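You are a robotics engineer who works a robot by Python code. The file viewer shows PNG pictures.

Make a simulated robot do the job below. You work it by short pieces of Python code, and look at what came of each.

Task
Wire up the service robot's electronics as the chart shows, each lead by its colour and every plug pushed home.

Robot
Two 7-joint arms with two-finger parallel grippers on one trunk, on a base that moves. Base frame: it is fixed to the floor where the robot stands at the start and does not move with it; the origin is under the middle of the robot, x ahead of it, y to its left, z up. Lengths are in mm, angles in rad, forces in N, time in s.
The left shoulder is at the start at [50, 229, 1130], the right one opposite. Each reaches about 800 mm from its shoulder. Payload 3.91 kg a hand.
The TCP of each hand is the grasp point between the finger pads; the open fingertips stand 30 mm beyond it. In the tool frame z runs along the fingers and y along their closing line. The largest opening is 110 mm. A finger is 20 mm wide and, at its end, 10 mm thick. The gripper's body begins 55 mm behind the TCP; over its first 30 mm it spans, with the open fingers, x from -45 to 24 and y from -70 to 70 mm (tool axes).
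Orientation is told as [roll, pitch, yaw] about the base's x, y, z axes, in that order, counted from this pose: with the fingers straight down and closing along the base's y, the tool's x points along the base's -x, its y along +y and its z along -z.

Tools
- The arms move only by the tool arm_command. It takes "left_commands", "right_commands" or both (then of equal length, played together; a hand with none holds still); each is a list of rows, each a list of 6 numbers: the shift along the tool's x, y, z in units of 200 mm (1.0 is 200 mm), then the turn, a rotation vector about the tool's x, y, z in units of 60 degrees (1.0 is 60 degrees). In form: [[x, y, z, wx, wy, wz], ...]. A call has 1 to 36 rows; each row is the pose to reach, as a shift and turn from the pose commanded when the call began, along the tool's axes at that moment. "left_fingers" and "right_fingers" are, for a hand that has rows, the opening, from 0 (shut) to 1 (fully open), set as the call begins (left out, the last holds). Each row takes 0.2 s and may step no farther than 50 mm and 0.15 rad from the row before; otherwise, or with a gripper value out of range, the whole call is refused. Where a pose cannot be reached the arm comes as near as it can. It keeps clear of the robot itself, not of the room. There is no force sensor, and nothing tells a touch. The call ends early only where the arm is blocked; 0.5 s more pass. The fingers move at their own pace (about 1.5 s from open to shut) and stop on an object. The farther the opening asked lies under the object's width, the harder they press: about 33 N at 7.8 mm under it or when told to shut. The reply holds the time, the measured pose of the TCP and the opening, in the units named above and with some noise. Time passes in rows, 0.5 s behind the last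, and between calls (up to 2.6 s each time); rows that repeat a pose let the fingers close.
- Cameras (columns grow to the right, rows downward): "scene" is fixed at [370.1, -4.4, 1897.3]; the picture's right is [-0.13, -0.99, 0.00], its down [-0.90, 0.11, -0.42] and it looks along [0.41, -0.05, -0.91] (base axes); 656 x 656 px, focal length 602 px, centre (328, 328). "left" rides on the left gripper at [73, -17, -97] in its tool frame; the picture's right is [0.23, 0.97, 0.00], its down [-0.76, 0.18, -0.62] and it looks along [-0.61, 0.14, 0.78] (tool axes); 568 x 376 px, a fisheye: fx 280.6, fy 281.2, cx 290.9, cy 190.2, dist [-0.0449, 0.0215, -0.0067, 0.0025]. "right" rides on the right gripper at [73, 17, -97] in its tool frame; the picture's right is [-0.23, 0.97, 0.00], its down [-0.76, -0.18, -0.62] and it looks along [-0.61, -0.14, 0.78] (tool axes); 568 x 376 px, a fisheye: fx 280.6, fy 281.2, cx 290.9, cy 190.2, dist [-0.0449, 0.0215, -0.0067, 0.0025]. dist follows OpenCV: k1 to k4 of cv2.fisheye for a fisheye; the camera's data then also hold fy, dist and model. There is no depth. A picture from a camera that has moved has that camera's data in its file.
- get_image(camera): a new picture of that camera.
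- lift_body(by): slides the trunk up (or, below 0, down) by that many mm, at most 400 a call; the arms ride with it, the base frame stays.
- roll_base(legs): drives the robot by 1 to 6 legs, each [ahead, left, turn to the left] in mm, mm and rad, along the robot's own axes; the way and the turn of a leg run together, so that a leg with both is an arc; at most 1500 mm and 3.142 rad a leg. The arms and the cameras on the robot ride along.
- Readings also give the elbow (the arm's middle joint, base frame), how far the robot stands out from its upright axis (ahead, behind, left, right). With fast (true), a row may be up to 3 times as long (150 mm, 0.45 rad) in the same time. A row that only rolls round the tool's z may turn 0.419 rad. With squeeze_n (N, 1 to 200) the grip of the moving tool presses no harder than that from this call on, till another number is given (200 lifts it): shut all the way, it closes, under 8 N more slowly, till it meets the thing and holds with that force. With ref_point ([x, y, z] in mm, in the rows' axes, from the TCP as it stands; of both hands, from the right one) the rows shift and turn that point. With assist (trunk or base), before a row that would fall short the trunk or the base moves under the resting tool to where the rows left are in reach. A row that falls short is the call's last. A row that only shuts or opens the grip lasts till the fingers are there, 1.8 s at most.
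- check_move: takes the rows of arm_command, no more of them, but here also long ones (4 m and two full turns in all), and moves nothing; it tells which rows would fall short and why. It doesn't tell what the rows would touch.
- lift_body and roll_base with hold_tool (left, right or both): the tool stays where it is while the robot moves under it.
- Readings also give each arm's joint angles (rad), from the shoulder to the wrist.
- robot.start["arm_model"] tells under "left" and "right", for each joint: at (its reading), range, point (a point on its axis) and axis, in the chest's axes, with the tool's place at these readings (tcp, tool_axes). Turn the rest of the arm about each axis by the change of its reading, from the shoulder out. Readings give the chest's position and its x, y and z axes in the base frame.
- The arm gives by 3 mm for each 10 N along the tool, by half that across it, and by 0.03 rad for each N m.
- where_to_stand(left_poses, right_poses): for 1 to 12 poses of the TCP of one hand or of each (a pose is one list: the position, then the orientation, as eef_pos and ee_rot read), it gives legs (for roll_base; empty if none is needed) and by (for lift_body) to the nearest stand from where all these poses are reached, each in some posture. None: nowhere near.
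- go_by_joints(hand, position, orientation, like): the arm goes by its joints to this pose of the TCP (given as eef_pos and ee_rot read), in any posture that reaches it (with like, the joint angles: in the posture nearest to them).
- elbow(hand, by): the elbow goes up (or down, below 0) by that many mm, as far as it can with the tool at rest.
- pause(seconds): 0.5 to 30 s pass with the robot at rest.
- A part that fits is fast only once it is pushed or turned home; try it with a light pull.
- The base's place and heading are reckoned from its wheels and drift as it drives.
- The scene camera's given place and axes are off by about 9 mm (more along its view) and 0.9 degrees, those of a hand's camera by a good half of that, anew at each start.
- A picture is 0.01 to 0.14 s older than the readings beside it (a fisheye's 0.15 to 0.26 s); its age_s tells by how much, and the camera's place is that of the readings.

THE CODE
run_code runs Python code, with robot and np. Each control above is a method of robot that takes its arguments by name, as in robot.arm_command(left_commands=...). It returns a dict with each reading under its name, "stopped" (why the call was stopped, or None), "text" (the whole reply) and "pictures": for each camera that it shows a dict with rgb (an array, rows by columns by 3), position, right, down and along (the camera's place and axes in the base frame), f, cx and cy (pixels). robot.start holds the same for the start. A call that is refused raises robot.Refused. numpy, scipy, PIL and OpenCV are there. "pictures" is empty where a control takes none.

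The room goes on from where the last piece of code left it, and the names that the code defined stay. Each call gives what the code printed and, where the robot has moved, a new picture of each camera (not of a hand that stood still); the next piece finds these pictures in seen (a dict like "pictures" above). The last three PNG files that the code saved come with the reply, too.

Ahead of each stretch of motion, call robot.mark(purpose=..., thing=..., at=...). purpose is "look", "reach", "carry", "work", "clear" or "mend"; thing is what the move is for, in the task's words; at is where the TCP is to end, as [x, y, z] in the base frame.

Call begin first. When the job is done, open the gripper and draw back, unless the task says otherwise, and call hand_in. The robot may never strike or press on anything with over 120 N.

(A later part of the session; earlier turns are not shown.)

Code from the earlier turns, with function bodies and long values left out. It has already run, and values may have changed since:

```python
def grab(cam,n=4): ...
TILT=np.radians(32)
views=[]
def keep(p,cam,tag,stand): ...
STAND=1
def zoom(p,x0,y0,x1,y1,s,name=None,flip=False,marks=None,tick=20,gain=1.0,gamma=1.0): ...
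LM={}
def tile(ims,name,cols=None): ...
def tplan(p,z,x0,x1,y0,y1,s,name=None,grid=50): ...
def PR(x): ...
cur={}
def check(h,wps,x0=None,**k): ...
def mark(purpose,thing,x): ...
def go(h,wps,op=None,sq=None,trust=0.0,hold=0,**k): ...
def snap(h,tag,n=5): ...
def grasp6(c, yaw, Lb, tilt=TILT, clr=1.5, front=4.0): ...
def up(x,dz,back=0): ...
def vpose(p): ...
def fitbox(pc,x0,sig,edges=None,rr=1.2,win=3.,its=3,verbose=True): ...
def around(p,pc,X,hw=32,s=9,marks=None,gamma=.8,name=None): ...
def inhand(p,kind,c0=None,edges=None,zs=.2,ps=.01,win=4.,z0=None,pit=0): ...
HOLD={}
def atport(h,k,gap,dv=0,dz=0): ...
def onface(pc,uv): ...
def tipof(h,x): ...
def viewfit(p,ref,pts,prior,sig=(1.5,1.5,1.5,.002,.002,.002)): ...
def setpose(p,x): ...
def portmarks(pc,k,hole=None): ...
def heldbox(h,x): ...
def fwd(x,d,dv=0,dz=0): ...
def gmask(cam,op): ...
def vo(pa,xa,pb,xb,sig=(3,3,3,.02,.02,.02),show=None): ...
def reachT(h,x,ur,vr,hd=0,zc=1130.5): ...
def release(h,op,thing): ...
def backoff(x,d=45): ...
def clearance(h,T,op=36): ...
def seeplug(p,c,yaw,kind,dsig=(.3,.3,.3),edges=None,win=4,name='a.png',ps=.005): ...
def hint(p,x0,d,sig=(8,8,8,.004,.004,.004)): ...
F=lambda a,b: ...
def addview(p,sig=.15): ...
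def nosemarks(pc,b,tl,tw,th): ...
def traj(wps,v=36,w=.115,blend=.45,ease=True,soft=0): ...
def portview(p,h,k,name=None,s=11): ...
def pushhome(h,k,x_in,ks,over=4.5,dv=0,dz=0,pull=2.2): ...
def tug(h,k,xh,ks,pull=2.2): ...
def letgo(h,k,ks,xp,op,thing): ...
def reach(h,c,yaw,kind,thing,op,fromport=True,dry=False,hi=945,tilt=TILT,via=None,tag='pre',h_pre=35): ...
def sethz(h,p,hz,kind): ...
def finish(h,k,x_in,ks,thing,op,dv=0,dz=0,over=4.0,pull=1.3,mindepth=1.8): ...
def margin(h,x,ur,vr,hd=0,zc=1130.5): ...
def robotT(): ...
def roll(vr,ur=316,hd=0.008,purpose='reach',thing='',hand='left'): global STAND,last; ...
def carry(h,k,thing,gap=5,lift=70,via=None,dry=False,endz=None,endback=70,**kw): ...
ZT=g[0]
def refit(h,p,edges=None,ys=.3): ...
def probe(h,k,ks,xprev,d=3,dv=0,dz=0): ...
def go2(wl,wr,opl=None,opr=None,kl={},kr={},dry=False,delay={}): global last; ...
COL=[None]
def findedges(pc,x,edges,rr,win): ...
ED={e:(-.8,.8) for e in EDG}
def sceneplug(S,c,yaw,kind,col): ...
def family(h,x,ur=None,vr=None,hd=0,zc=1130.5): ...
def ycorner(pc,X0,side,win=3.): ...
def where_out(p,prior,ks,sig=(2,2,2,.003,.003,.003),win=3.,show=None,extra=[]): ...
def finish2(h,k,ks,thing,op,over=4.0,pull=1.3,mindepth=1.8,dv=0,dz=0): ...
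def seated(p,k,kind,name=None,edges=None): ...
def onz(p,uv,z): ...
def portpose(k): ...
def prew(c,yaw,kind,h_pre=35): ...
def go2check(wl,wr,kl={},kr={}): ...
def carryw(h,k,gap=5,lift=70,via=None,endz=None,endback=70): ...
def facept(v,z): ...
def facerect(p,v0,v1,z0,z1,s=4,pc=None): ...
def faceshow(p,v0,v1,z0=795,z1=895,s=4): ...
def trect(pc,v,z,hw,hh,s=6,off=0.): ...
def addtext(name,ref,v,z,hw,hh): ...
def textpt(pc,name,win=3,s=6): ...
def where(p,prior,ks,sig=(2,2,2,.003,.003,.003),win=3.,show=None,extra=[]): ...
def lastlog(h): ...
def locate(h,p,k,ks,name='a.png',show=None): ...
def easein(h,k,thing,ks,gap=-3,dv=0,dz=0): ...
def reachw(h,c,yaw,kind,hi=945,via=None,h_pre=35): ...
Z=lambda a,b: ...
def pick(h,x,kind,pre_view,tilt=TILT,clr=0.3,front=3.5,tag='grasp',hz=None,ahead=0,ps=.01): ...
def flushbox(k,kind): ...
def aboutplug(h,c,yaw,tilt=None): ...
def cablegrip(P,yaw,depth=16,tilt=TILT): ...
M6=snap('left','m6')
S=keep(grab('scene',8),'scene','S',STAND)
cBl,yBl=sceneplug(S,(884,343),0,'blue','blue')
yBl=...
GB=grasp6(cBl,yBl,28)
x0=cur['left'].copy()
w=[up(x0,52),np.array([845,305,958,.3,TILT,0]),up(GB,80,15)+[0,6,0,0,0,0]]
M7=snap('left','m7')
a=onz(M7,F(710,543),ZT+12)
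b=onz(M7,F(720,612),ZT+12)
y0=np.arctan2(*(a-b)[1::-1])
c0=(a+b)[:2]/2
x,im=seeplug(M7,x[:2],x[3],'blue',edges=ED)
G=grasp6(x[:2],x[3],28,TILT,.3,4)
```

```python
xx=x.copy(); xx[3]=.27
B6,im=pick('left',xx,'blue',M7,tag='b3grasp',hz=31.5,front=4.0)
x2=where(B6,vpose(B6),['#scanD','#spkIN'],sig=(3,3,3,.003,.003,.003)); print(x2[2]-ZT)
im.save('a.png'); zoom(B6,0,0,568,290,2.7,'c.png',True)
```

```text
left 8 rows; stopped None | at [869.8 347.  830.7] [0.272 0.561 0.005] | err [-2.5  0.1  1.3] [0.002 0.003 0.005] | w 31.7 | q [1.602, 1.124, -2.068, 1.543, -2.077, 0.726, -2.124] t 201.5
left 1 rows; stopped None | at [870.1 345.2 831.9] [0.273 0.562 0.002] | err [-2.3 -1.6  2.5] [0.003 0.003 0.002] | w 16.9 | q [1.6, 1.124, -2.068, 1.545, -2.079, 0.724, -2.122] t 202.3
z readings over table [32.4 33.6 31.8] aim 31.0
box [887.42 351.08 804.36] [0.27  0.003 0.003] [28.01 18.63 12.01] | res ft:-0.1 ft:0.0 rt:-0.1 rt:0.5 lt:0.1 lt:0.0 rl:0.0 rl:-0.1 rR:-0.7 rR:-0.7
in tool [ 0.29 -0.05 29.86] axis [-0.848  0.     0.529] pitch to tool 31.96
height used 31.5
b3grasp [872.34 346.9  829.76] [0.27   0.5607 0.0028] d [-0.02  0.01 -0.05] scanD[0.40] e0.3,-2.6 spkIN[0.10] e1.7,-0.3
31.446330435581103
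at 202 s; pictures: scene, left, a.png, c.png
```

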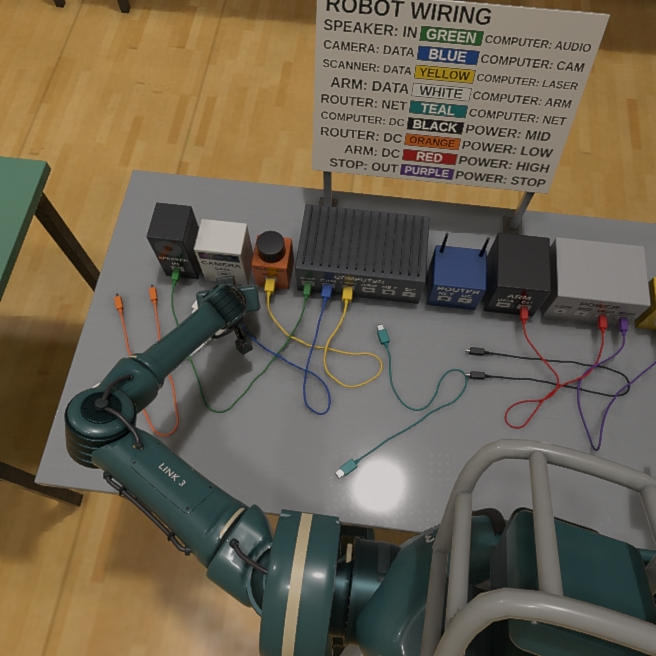

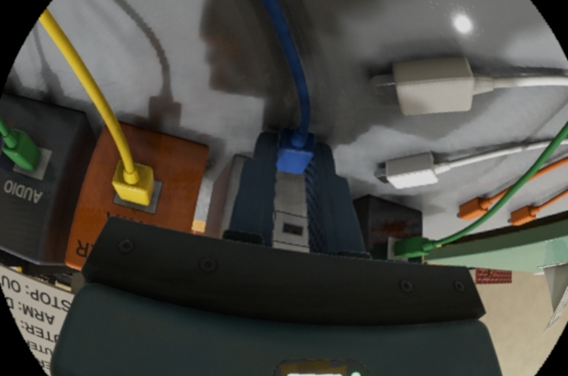

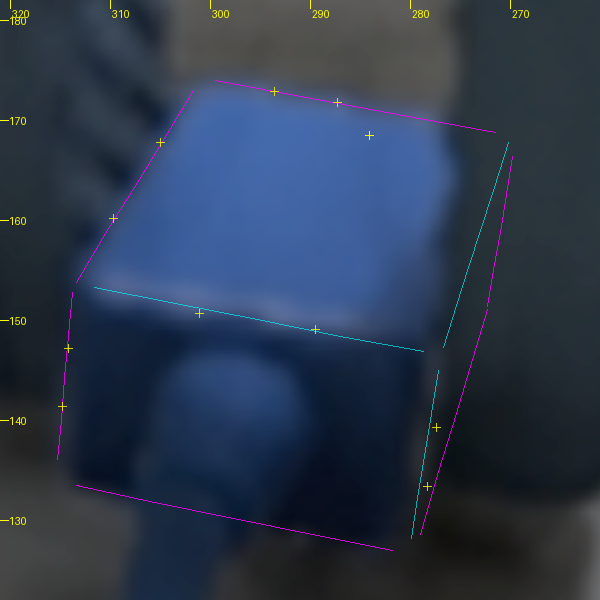

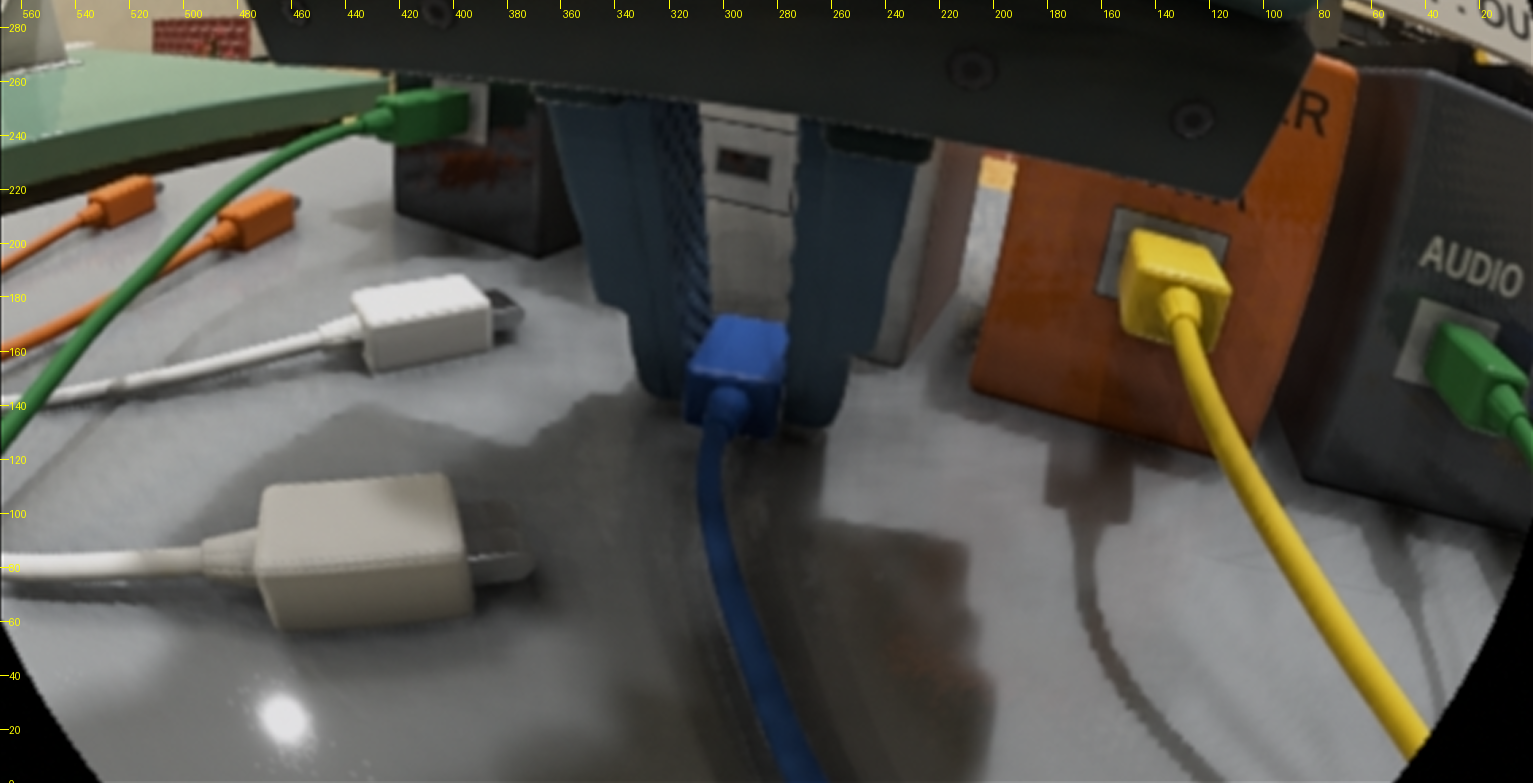

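```python
im=sethz('left',B6,31.7,'blue'); HOLD['left']['c'][1]=.3
T1=atport('left','cam',5); x0=cur['left'].copy()
w=[up(x0,16,4),up(T1,0,8),T1]
mark('mend','second blue plug back into CAMERA DATA',atport('left','cam',-9))
go('left',w,v=14,blend=.45,soft=4)
B7=snap('left','cam_port2')
KS=['#scanD','#camDA','#camDA8','#spkIN','#audio']
xl=locate('left',B7,'cam',KS)
H2,im=refit('left',B7); im.save('c.png')
```

```text
box [887.78 351.26 804.37] [0.27  0.004 0.003] [28.02 18.68 12.01] | res ft:-0.1 ft:0.0 rt:-0.1 rt:0.5 lt:0.1 lt:0.0 rl:0.0 rl:-0.1 rR:-0.7 rR:-0.7
in tool [ 0.04  0.01 30.25] axis [-0.849  0.     0.529] pitch to tool 31.92
left 10 rows; stopped None | at [872.9 369.6 864.6] [0.013 0.56  0.008] | err [-1.1 -1.4  1.8] [0.006 0.003 0.008] | w 16.8 | q [1.663, 1.208, -2.037, 1.487, -1.747, 0.672, -2.717] t 204.4
cam_port2 [875.   370.61 862.73] [0.0078 0.56   0.0076] d [ 2.76  1.5  -0.67] scanD[0.89] e0.1,0.1 camDA[0.95] e-0.9,-0.1 camDA8[0.97] e0.5,0.0 spkIN[0.92] e0.0,0.0 audio[0.94] e-0.1,-0.1
cam_port2 [875.02 370.64 862.73] [0.0074 0.56   0.0075] d [ 0.02  0.03 -0.01] scanD[0.89] e0.1,0.1 camDA[0.95] e-0.9,-0.1 camDA8[0.97] e0.5,0.0 spkIN[0.92] e0.0,0.0 audio[0.94] e-0.1,-0.1
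tip-port [-3.92 -0.17  0.08]
box [890.83 371.24 837.08] [0.008 0.012 0.008] [28.02 18.   12.07] | res ft:-0.2 ft:-0.0 rt:-0.4 rt:0.1 lt:0.1 lt:0.0 rl:-0.1 rl:-0.2 rb:0.1 rb:0.4
in tool [ 0.22  0.29 30.13] was [ 0.04  0.3  30.25] pitch to tool 31.38
at 204 s; pictures: scene, left, a.png, c.png
```

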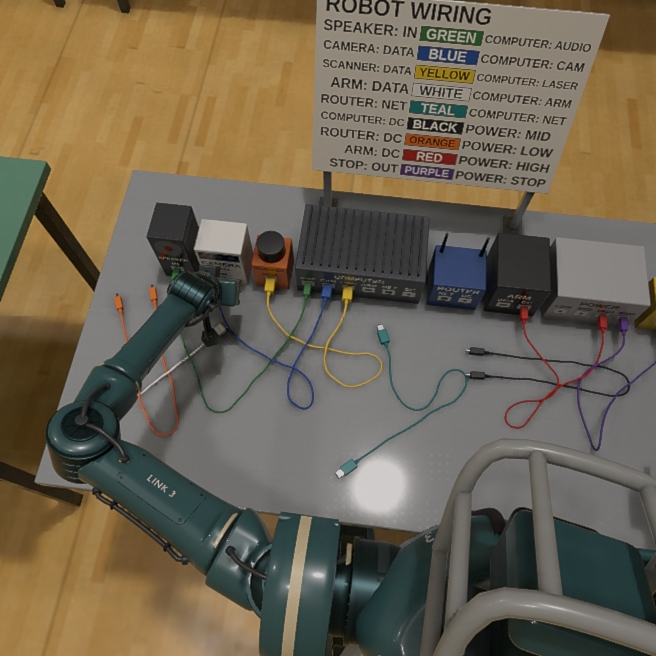

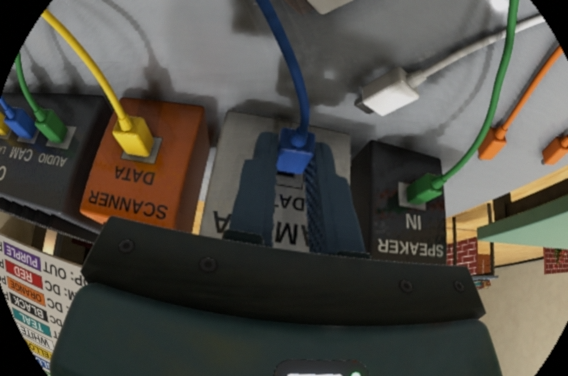

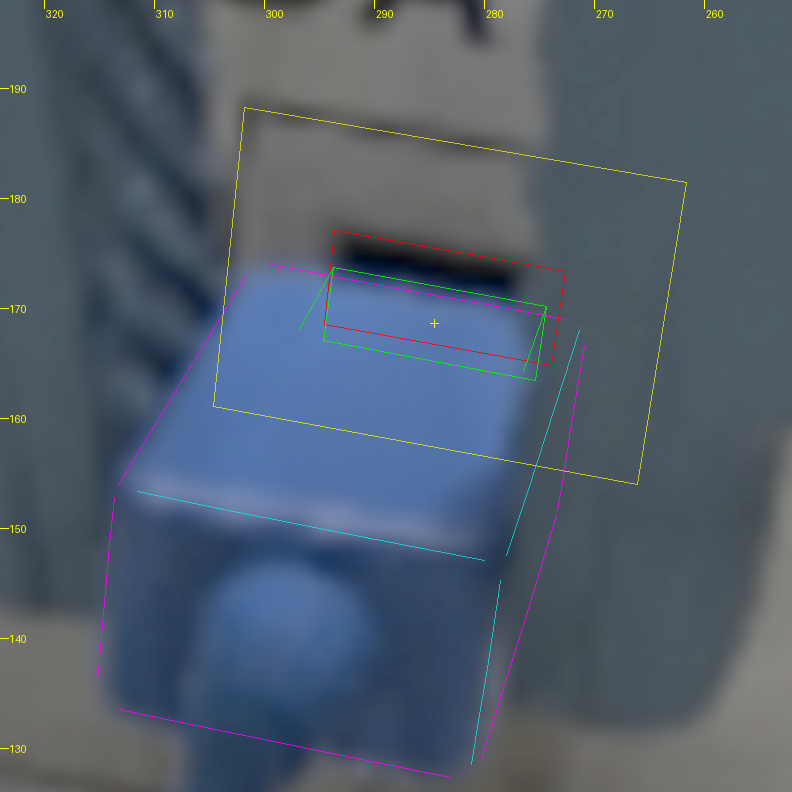

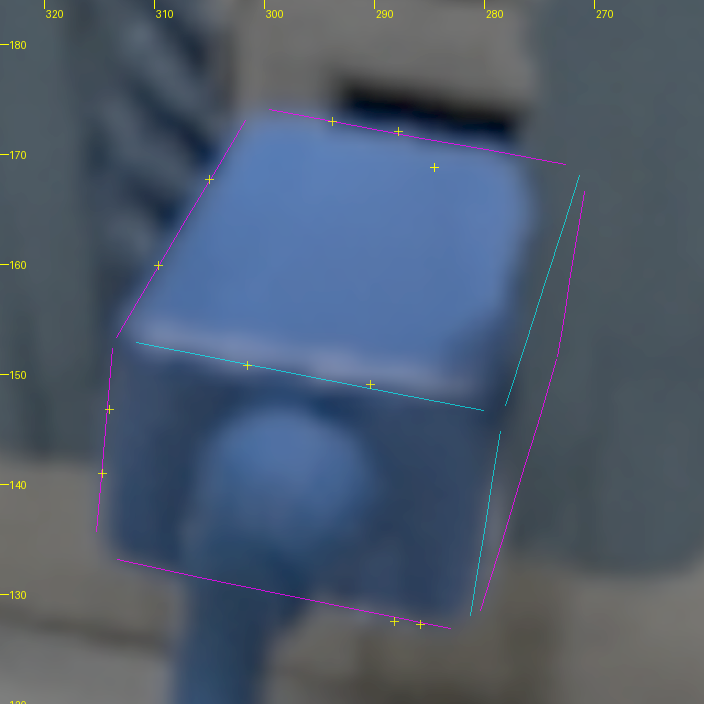

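```python
B8,xi=easein('left','cam','second blue plug into CAMERA DATA',KS,gap=-3.5,dv=.3)
e=tipof('left',xi)-LM['P_cam']
if e[0]>2.2 and abs(e[1])<1 and abs(e[2])<1:
    cur['left'][0]=xi[0]+.2
    print(finish('left','cam',xi,KS,'second blue plug in CAMERA DATA',32,over=5,pull=1.5))
else: portview(B8,'left','cam','a.png')
```

```text
left 6 rows; stopped None | at [878.6 370.4 864.4] [ 0.005  0.556 -0.001] | err [-3.9 -0.9  1.6] [-0.002 -0.001 -0.001] | w 16.8 | q [1.702, 1.18, -2.089, 1.447, -1.672, 0.653, -2.772] t 205.7
cam_in [881.15 372.4  862.61] [-0.0008  0.5563 -0.0013] d [ 0.59  1.51 -0.97] scanD[0.90] e0.1,0.0 camDA[0.94] e-1.1,-0.0 camDA8[0.95] e0.4,0.1 spkIN[0.91] e0.0,-0.1 audio[0.94] e-0.1,-0.0
tip-port [ 2.12  1.04 -0.18] off aim [-1.367  1.06  -0.154 -0.008 -0.001 -0.001]
at 206 s; pictures: scene, left, a.png
```

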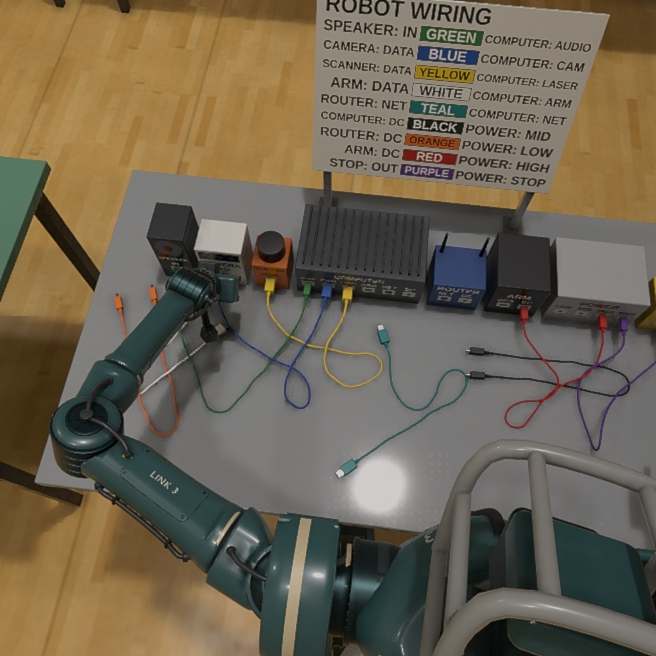

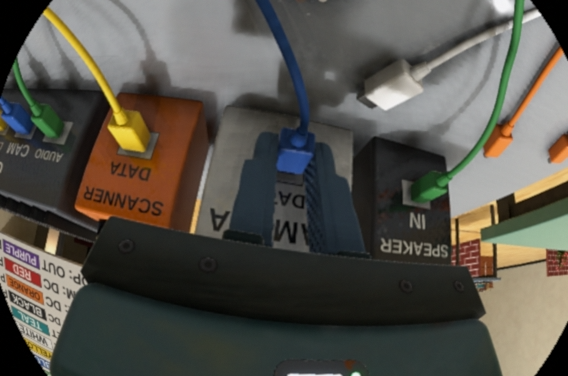

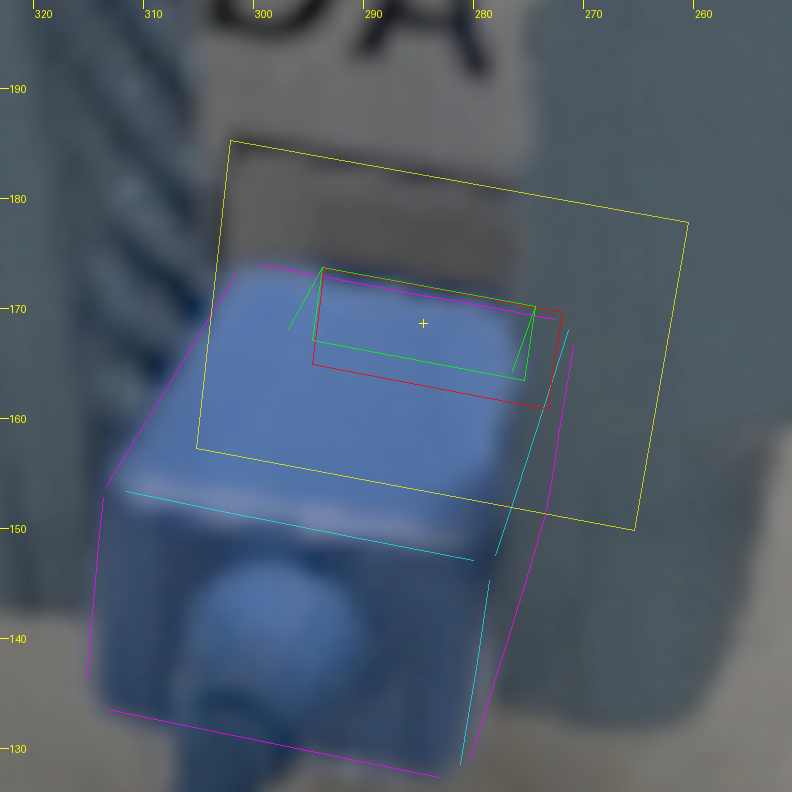

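```python
B9,xi2=probe('left','cam',KS,xi,d=2.5,dv=-.7,dz=.1)
e=tipof('left',xi2)-LM['P_cam']
if (xi2-xi)[0]>1.8 and abs(e[1])<1 and abs(e[2])<1:
    cur['left']=xi2.copy()
    print(finish('left','cam',xi2,KS,'second blue plug in CAMERA DATA',32,over=5,pull=1.5))
else: portview(B9,'left','cam','a.png')
```

```text
left 5 rows; stopped None | at [882.2 370.3 864.5] [0.008 0.55  0.001] | err [-2.8 -0.3  1.6] [ 0.001 -0.007  0.001] | w 16.8 | q [1.7, 1.171, -2.087, 1.44, -1.669, 0.66, -2.77] t 206.8
cam_probe [883.2  371.74 862.6 ] [ 0.0008  0.5563 -0.0006] d [ 0.31 -0.68 -0.01] scanD[0.91] e0.1,0.0 camDA[0.93] e-1.1,-0.0 camDA8[0.95] e0.4,0.1 spkIN[0.92] e0.0,-0.0 audio[0.95] e-0.1,-0.0
tip-port [ 4.17  0.46 -0.19] moved [ 2.058 -0.663 -0.005  0.002  0.     0.001] off aim [-1.814  1.078 -0.259 -0.006 -0.001 -0.001]
left 6 rows; stopped None | at [888.2 370.6 864.8] [0.009 0.544 0.001] | err [-4.9 -1.2  2.2] [ 0.008 -0.012  0.001] | w 16.8 | q [1.686, 1.143, -2.077, 1.398, -1.635, 0.665, -2.8] t 208.1
cam_home [890.06 371.56 862.66] [ 0.0001  0.5564 -0.0012] d [ 2.04 -0.22  0.06] scanD[0.90] e0.1,-0.0 camDA[0.78] e-1.3,0.1 camDA8[0.82] e0.3,0.2 spkIN[0.91] e0.1,-0.2 audio[0.95] e-0.1,-0.1
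HOME tip-port [11.04  0.24 -0.13] held back [ 2.965  0.253 -0.055  0.001 -0.     0.001]
left 4 rows; stopped None | at [888.  370.6 864.7] [0.007 0.55  0.   ] | err [-0.6 -1.2  2.1] [ 0.006 -0.006  0.001] | w 16.8 | q [1.689, 1.152, -2.077, 1.41, -1.649, 0.658, -2.789] t 209.0
cam_pull [890.03 371.56 862.65] [-0.      0.5564 -0.0016] d [-0.04  0.01 -0.  ] scanD[0.90] e0.1,-0.0 camDA[0.79] e-1.3,0.1 camDA8[0.83] e0.3,0.2 spkIN[0.91] e0.1,-0.2 audio[0.95] e-0.1,-0.1
PULL tip-port [11.    0.23 -0.13] moved [-0.04 -0.01 -0.  ] cmd-actual [-1.463  0.213 -0.053  0.001 -0.     0.001]
left 1 rows; stopped None | at [888.3 370.1 865.9] [0.009 0.552 0.   ] | err [-0.3 -1.6  3.3] [ 0.008 -0.004  0.001] | w 31.8 | q [1.689, 1.15, -2.073, 1.405, -1.644, 0.66, -2.794] t 209.8
cam_free [891.37 371.48 864.23] [-0.0005  0.5568 -0.0024] d [ 2.8  -0.3   1.63] scanD[0.90] e0.1,-0.0 camDA[0.84] e-1.2,0.1 camDA8[0.86] e0.4,0.2 spkIN[0.91] e0.1,-0.2 audio[0.95] e-0.1,-0.1
sprang [ 1.341 -0.086  1.576 -0.     0.    -0.001]
True
at 210 s; pictures: scene, left, a.png
```

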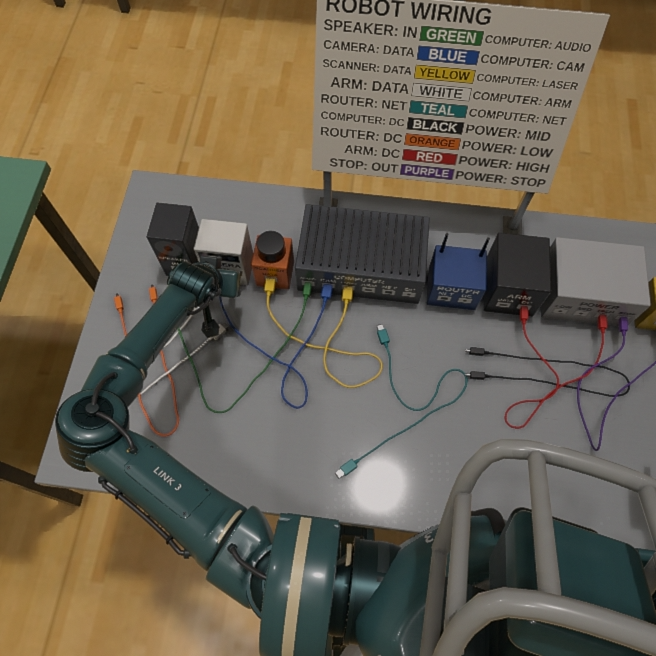

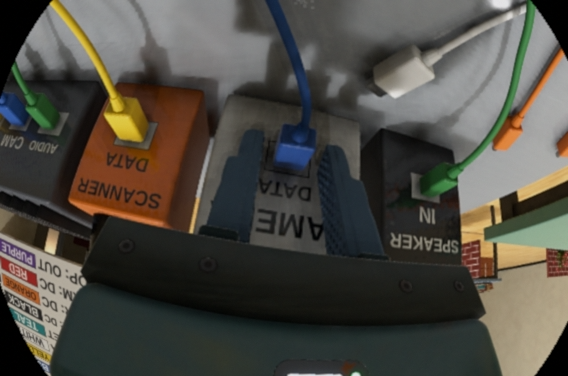

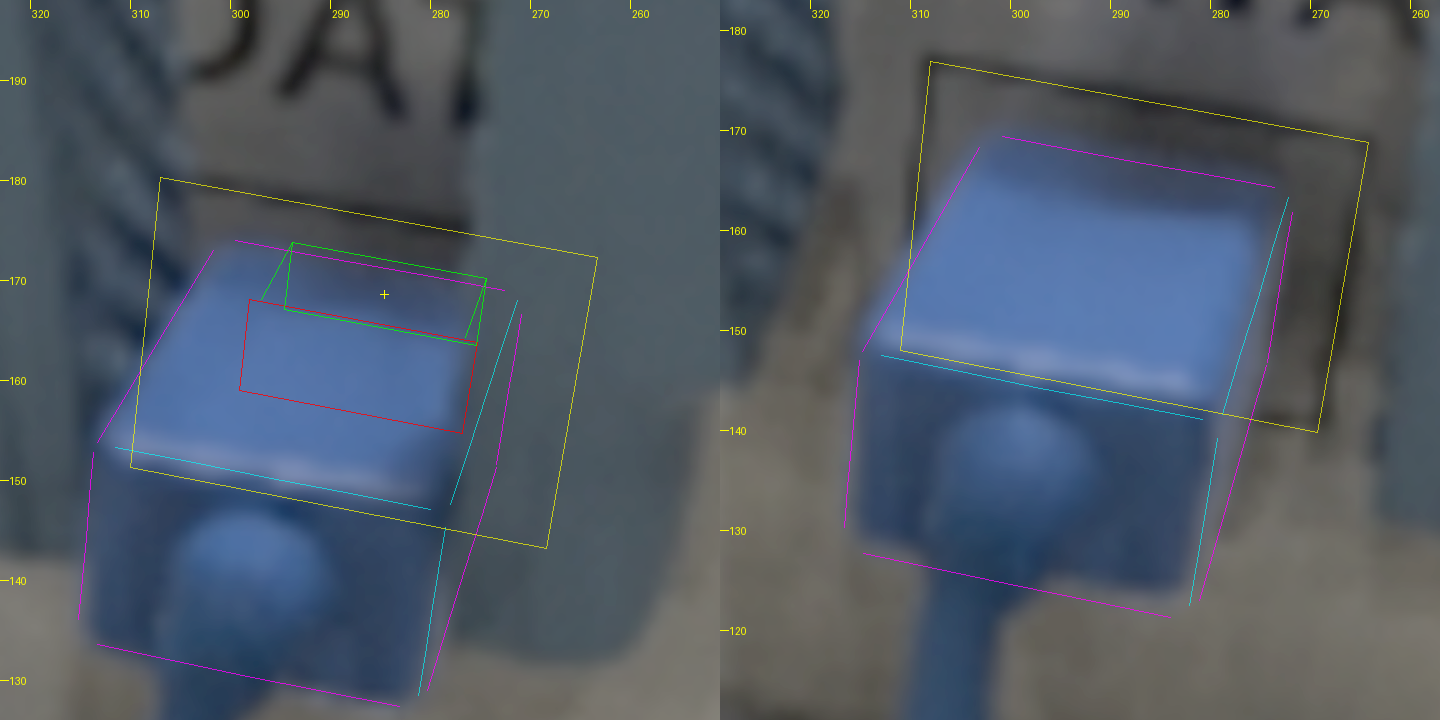

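```python
COL[0]='blue'
vv=[v for v in views if v['tag'] in('cam_free','ccam_free')]
EL={'rt':(-.7,.7),'rb':(-.9,-.6),'rl':(-.7,.7),'lt':(-.7,.3)}
tile([seated(v,v['tag'][:-5],'blue',edges=EL) for v in vv],'a.png')
S=keep(grab('scene',6),'scene','S',STAND)
tplan(S,ZT+5,520,940,-300,420,2,'b.png',50)
cA,yA=sceneplug(S,(838,42),np.radians(20),'teal','teal'); print(cA,np.degrees(yA))
cB,yB=sceneplug(S,(570,78),np.radians(130),'teal','teal'); print(cB,np.degrees(yB))
```

```text
ccam offset from flush [-0.54 -0.21  0.  ]
cam offset from flush [1.33 0.23 0.04]
cam offset from flush [1.21 0.35 0.02]
[836.85314921  40.24390928] 21.5237117261415
[576.2773104   77.65865143] 133.18241403366497
at 210 s; pictures: b.png
```

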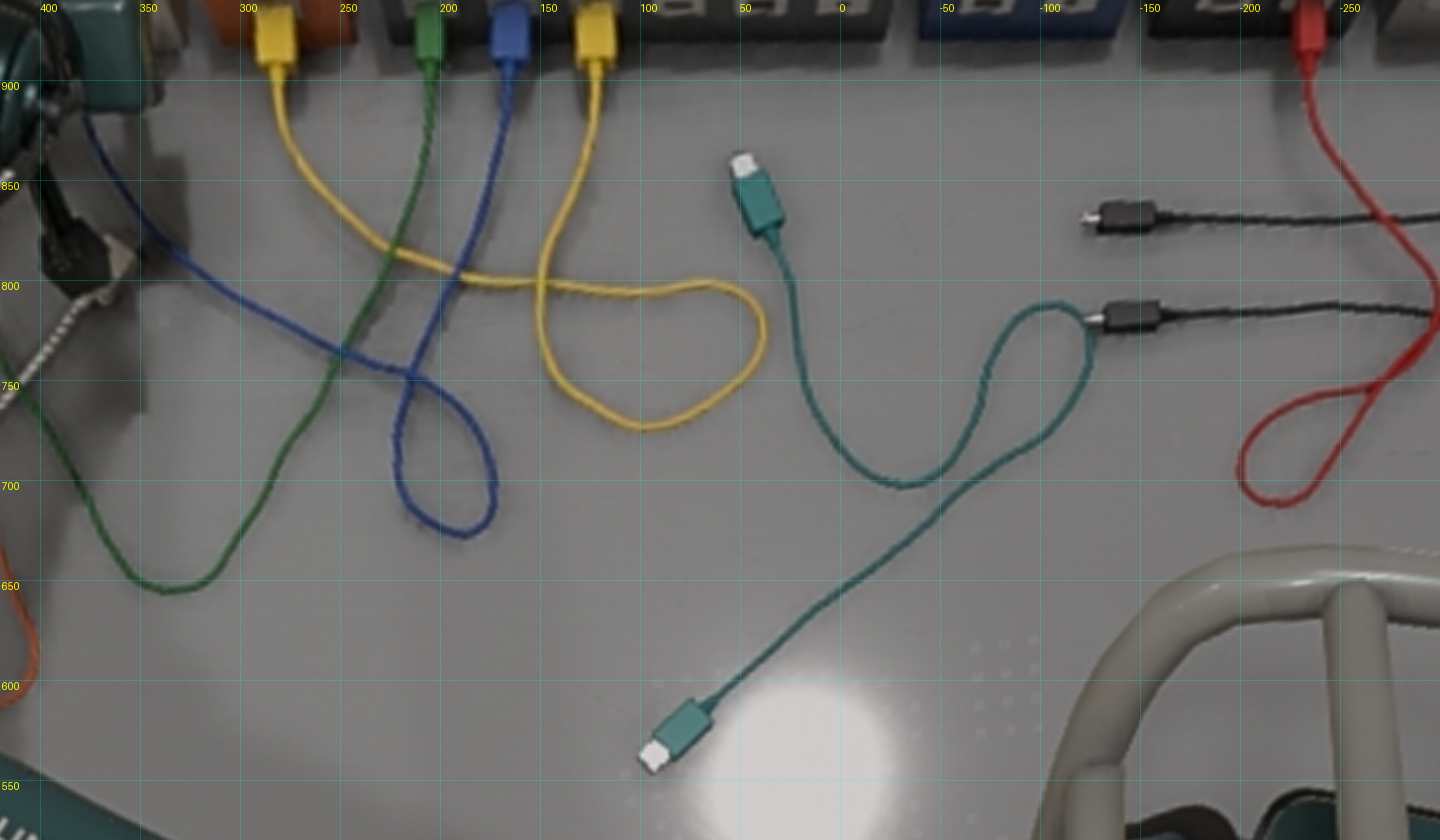

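```python
Sx=[v for v in views if v['cam']=='scene']
print([(v['tag'],i) for i,v in enumerate(Sx)])
tplan(Sx[-3],ZT+4,560,930,300,660,3.2,'a.png',50)
zoom(M6,380,130,568,225,8,'b.png',True)
zoom([v for v in views if v['tag']=='t1grasp'][0],0,90,230,225,6.5,'c.png',True)
```

```text
[('s0', 0), ('s1', 1), ('s2', 2), ('s3', 3), ('s4', 4), ('s5', 5), ('S', 6), ('S', 7), ('S', 8), ('S', 9), ('S', 10), ('S', 11), ('S', 12), ('S', 13), ('S', 14)]
at 210 s; pictures: a.png, b.png, c.png
```

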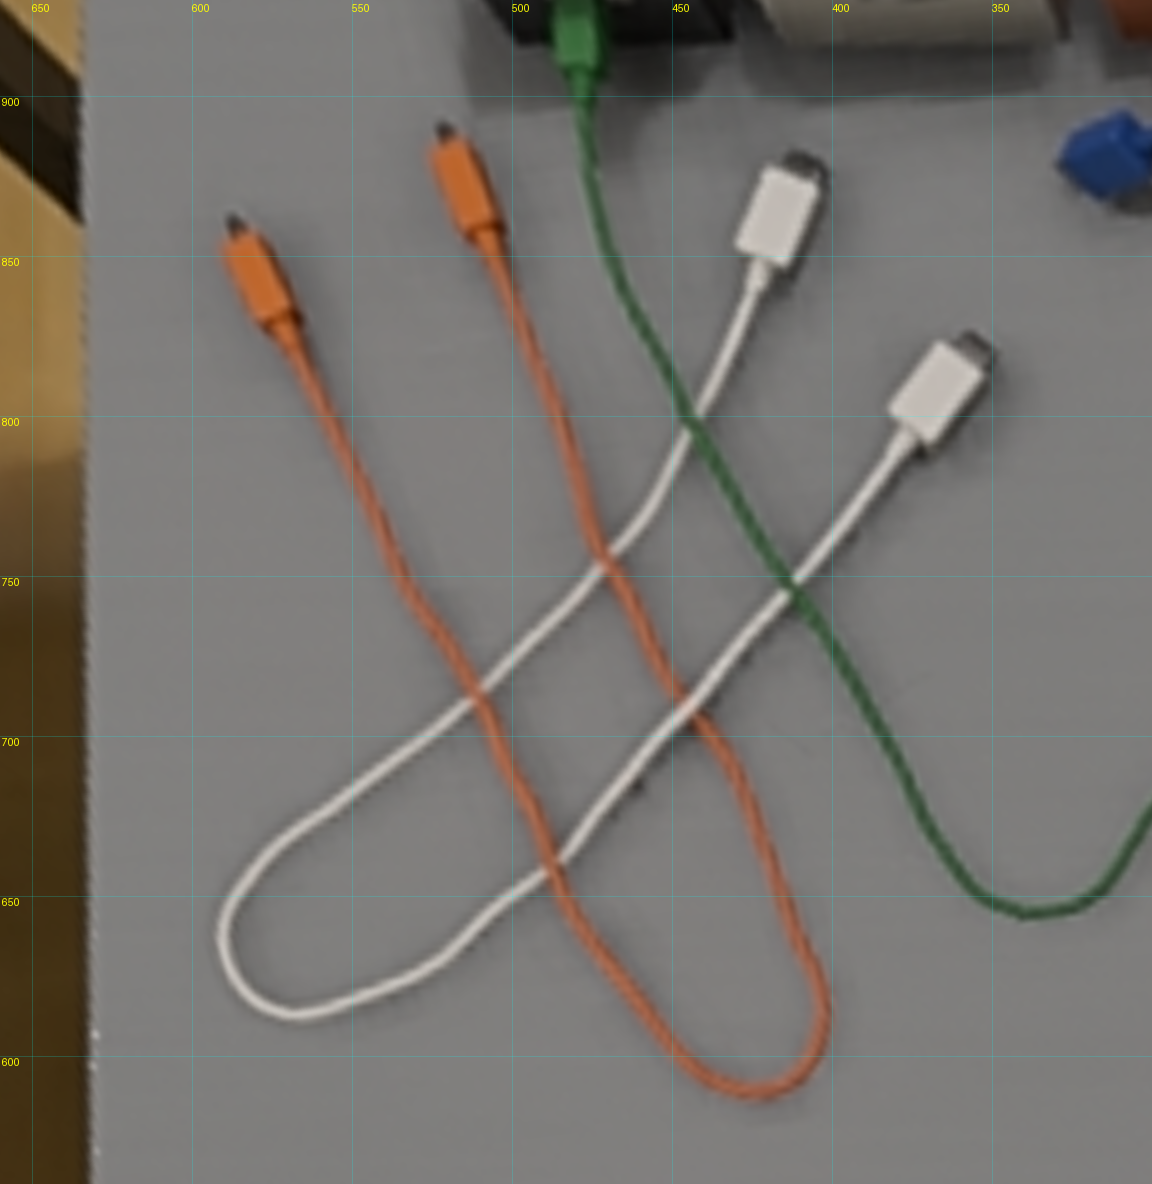

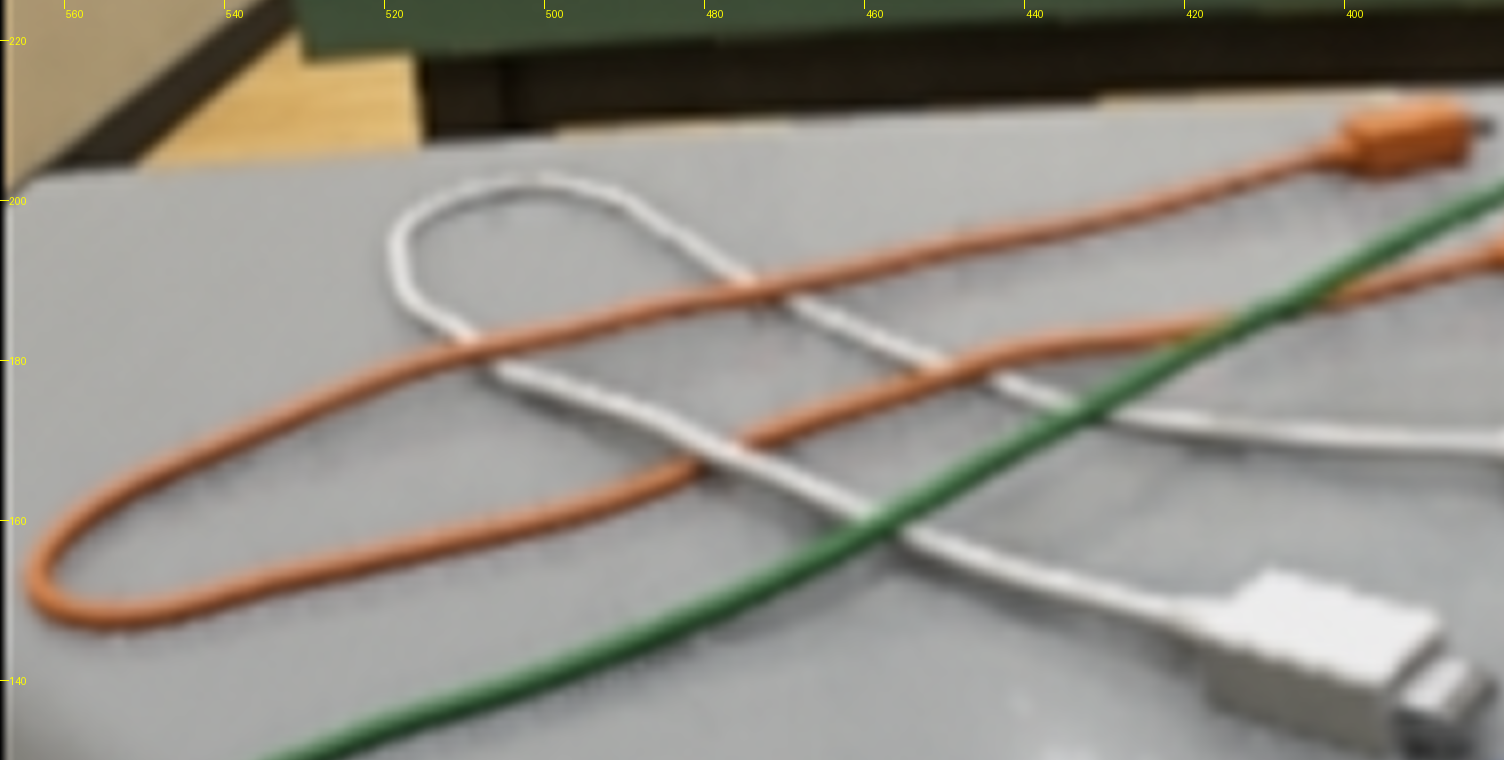

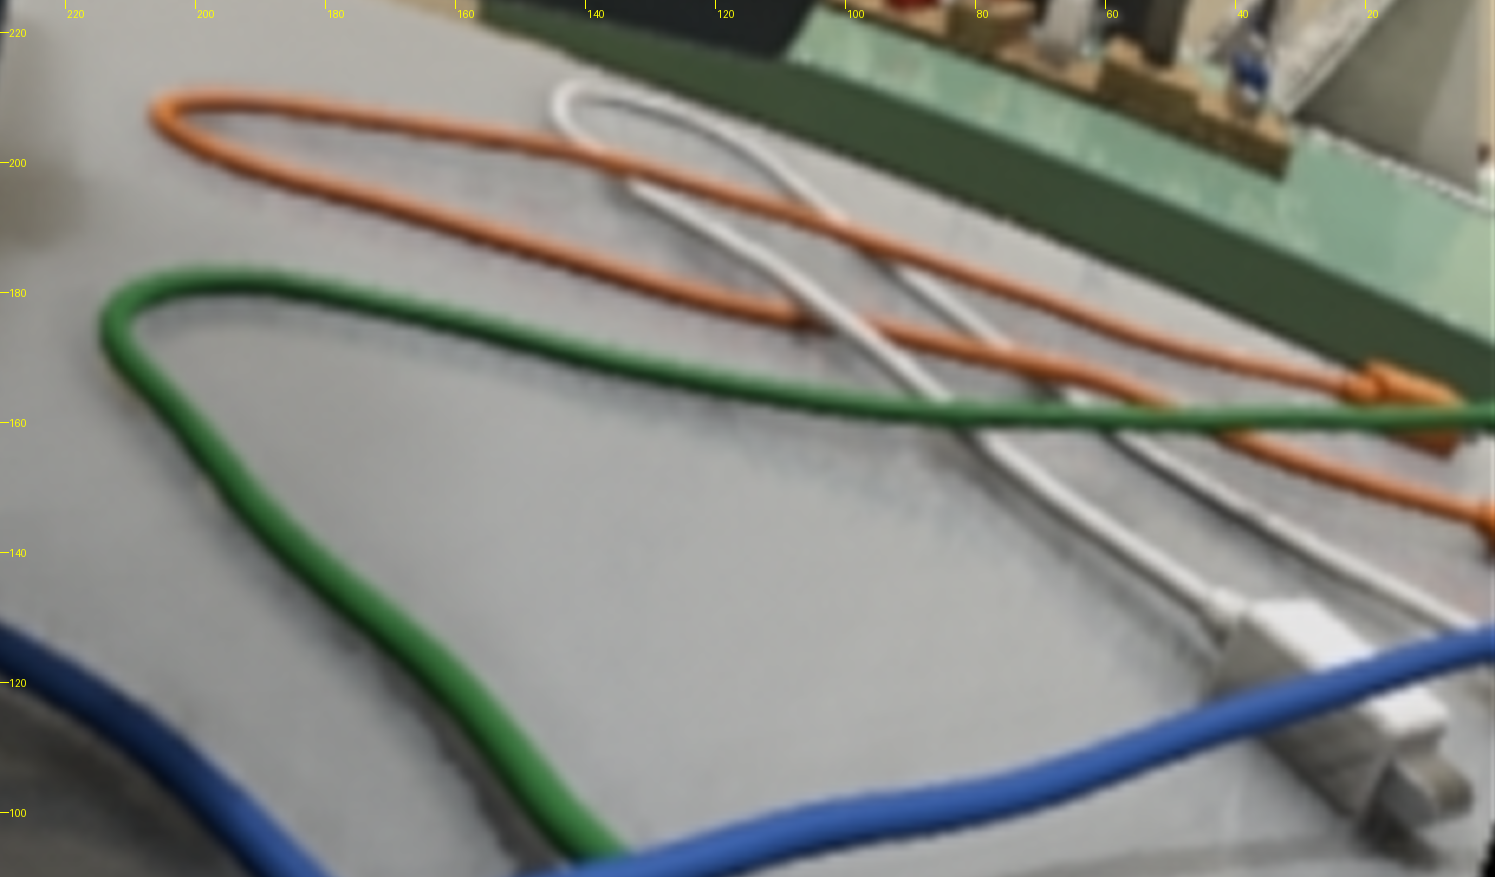

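```python
G,w=reachw('left',cA,yA,'teal',via=[np.array([825,200,935,.15,TILT,0])])
r=check('left',w+[G],soft=3); clearance('left',traj([cur['left']]+w,soft=3),32)
if 'every row' in r['text']:
    mark('reach','teal plug',G); go('left',w,op=32,soft=3)
    T5=snap('left','t2pre')
    x1=where(T5,cur['left'],['cdc','rnet','carm'],sig=(3,3,3,.004,.004,.004),show='b.png')
    COL[0]='teal'; x,im=seeplug(T5,cA,yA,'teal',edges=ED); x,im=seeplug(T5,x[:2],x[3],'teal',edges=ED); im.save('a.png'); zoom(T5,0,0,568,290,2.7,'c.png',True)
```

```text
18 rows: every row is in reach
to faces [11 27 43 52 57 61 65 68 71 73 75 75 70 69 68 68 68] | body over table 86 | tips [ 46  67  87  96 100 102 102 101  98  94  86  67  48  38  37  37  36]
left 17 rows; stopped None | at [815.4  30.7 866.4] [0.387 0.559 0.003] | err [-0.6 -1.4  0.8] [0.011 0.    0.003] | w 31.8 | q [1.642, 0.476, -1.984, 1.869, -2.182, 1.356, -1.197] t 213.2
t2pre [816.74  30.41 865.24] [0.3866 0.559  0.0037] d [ 1.36 -0.25 -1.16] cdc(25.0x18.4 e-0.0,-0.0) rnet(25.5x18.5 e0.0,0.0) carm(25.1x18.4 e-0.0,0.0)
box [837.09  40.6  804.26] [0.413 0.    0.002] [27.97 17.82 11.8 ] | res ft:-0.0 ft:0.1 rt:0.0 rt:0.3 rb:-0.1 rb:-0.0 lt:0.2 lt:-0.2 Rt:-1.7 Rt:-1.1 Rb:1.4 Rb:1.6 rl:0.0 rl:-0.3 rR:0.1 rR:-0.3 fR:-0.1 fR:0.0
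box [837.1   40.6  804.26] [0.413 0.    0.002] [27.97 17.82 11.8 ] | res ft:-0.0 ft:0.1 rt:0.0 rt:0.3 rb:-0.1 rb:-0.0 lt:0.2 lt:-0.2 Rt:-1.6 Rt:-1.1 Rb:1.4 Rb:1.6 rl:0.0 rl:-0.3 rR:0.1 rR:-0.3 fR:-0.1 fR:0.0
at 213 s; pictures: scene, left, b.png, a.png, c.png
```

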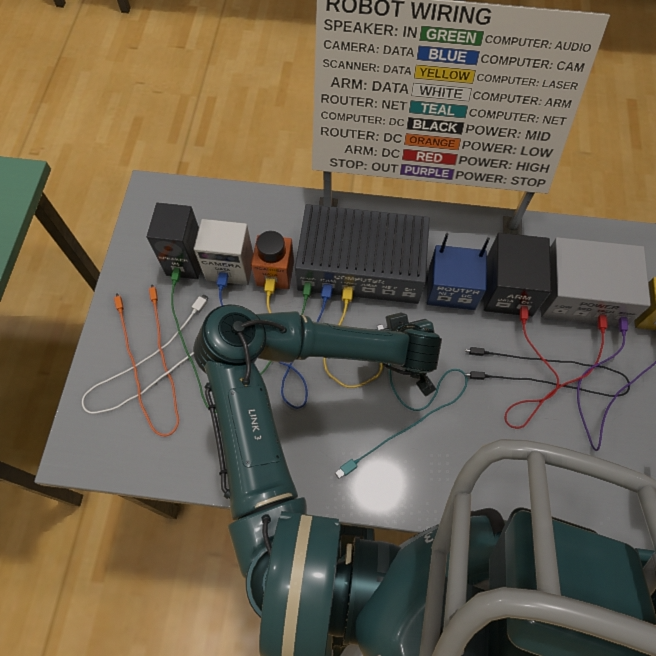

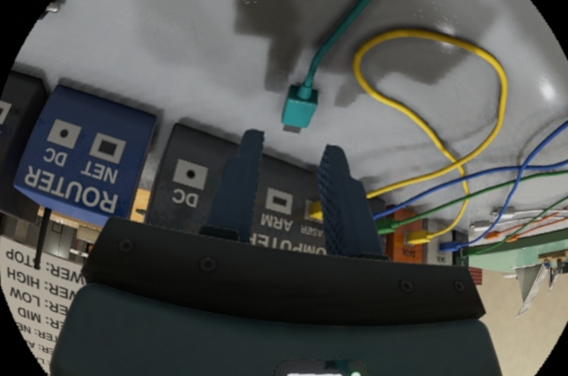

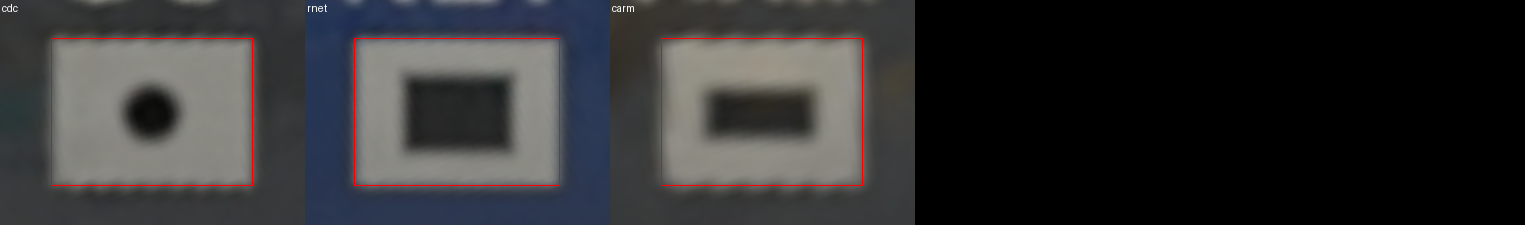

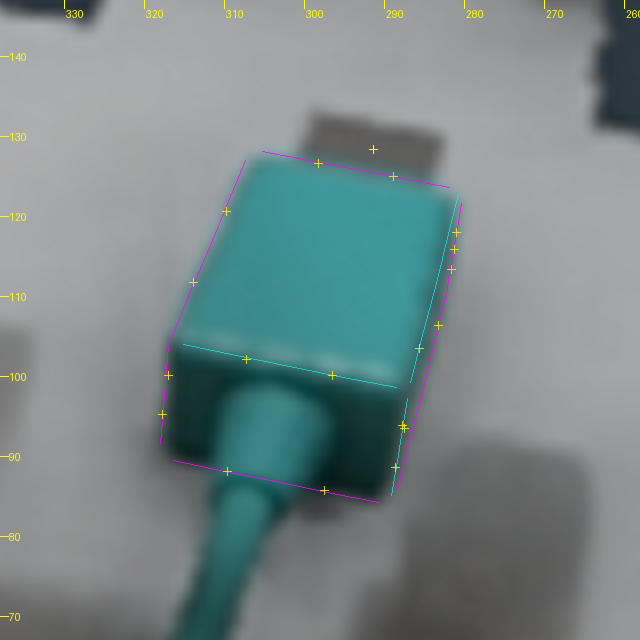

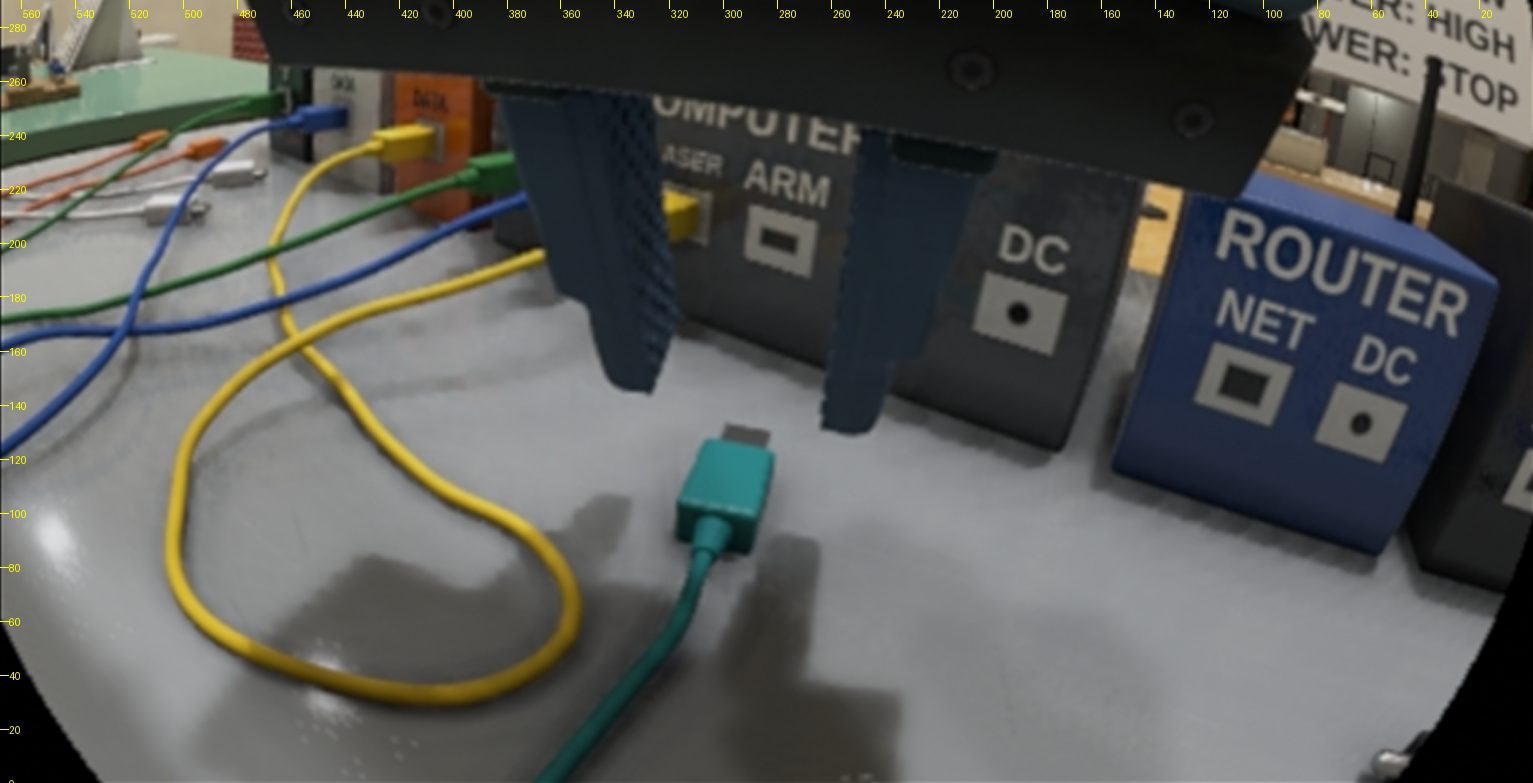

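```python
T6,im=pick('left',x,'teal',T5,tag='t2grasp',hz=31.6,front=3.8)
x2=where(T6,vpose(T6),['cdc','rnet'],sig=(3,3,3,.003,.003,.003),show='b.png'); print(x2[2]-ZT)
im.save('a.png')
```

```text
left 5 rows; stopped None | at [825.   35.4 831.4] [ 0.412  0.558 -0.001] | err [0.9 0.5 2. ] [-0.001 -0.001 -0.001] | w 31.9 | q [1.571, 0.459, -2.014, 1.792, -2.243, 1.304, -1.175] t 214.3
left 1 rows; stopped None | at [824.4  35.8 831.3] [ 0.41   0.558 -0.001] | err [0.3 0.8 1.9] [-0.003 -0.001 -0.001] | w 16.6 | q [1.571, 0.459, -2.014, 1.792, -2.243, 1.306, -1.173] t 215.1
z readings over table [33.1 33.  31.9] aim 31.0
box [837.13  40.54 804.35] [ 0.413  0.003 -0.001] [28.01 18.78 12.  ] | res ft:-0.2 ft:0.2 rt:-0.0 rt:0.3 lt:0.0 lt:0.2 rl:-0.1 rl:-0.1 rR:-0.4 rR:-0.7
in tool [ 1.49 -0.05 29.2 ] axis [-0.85   0.     0.526] pitch to tool 31.76
height used 31.6
t2grasp [824.88  34.96 828.99] [ 0.413   0.5573 -0.0012] d [ 0.76  0.05 -0.93] cdc(24.9x18.7 e-0.0,-0.0) rnet(25.6x18.6 e0.0,0.0)
30.674741742888955
at 215 s; pictures: scene, left, b.png, a.png
```

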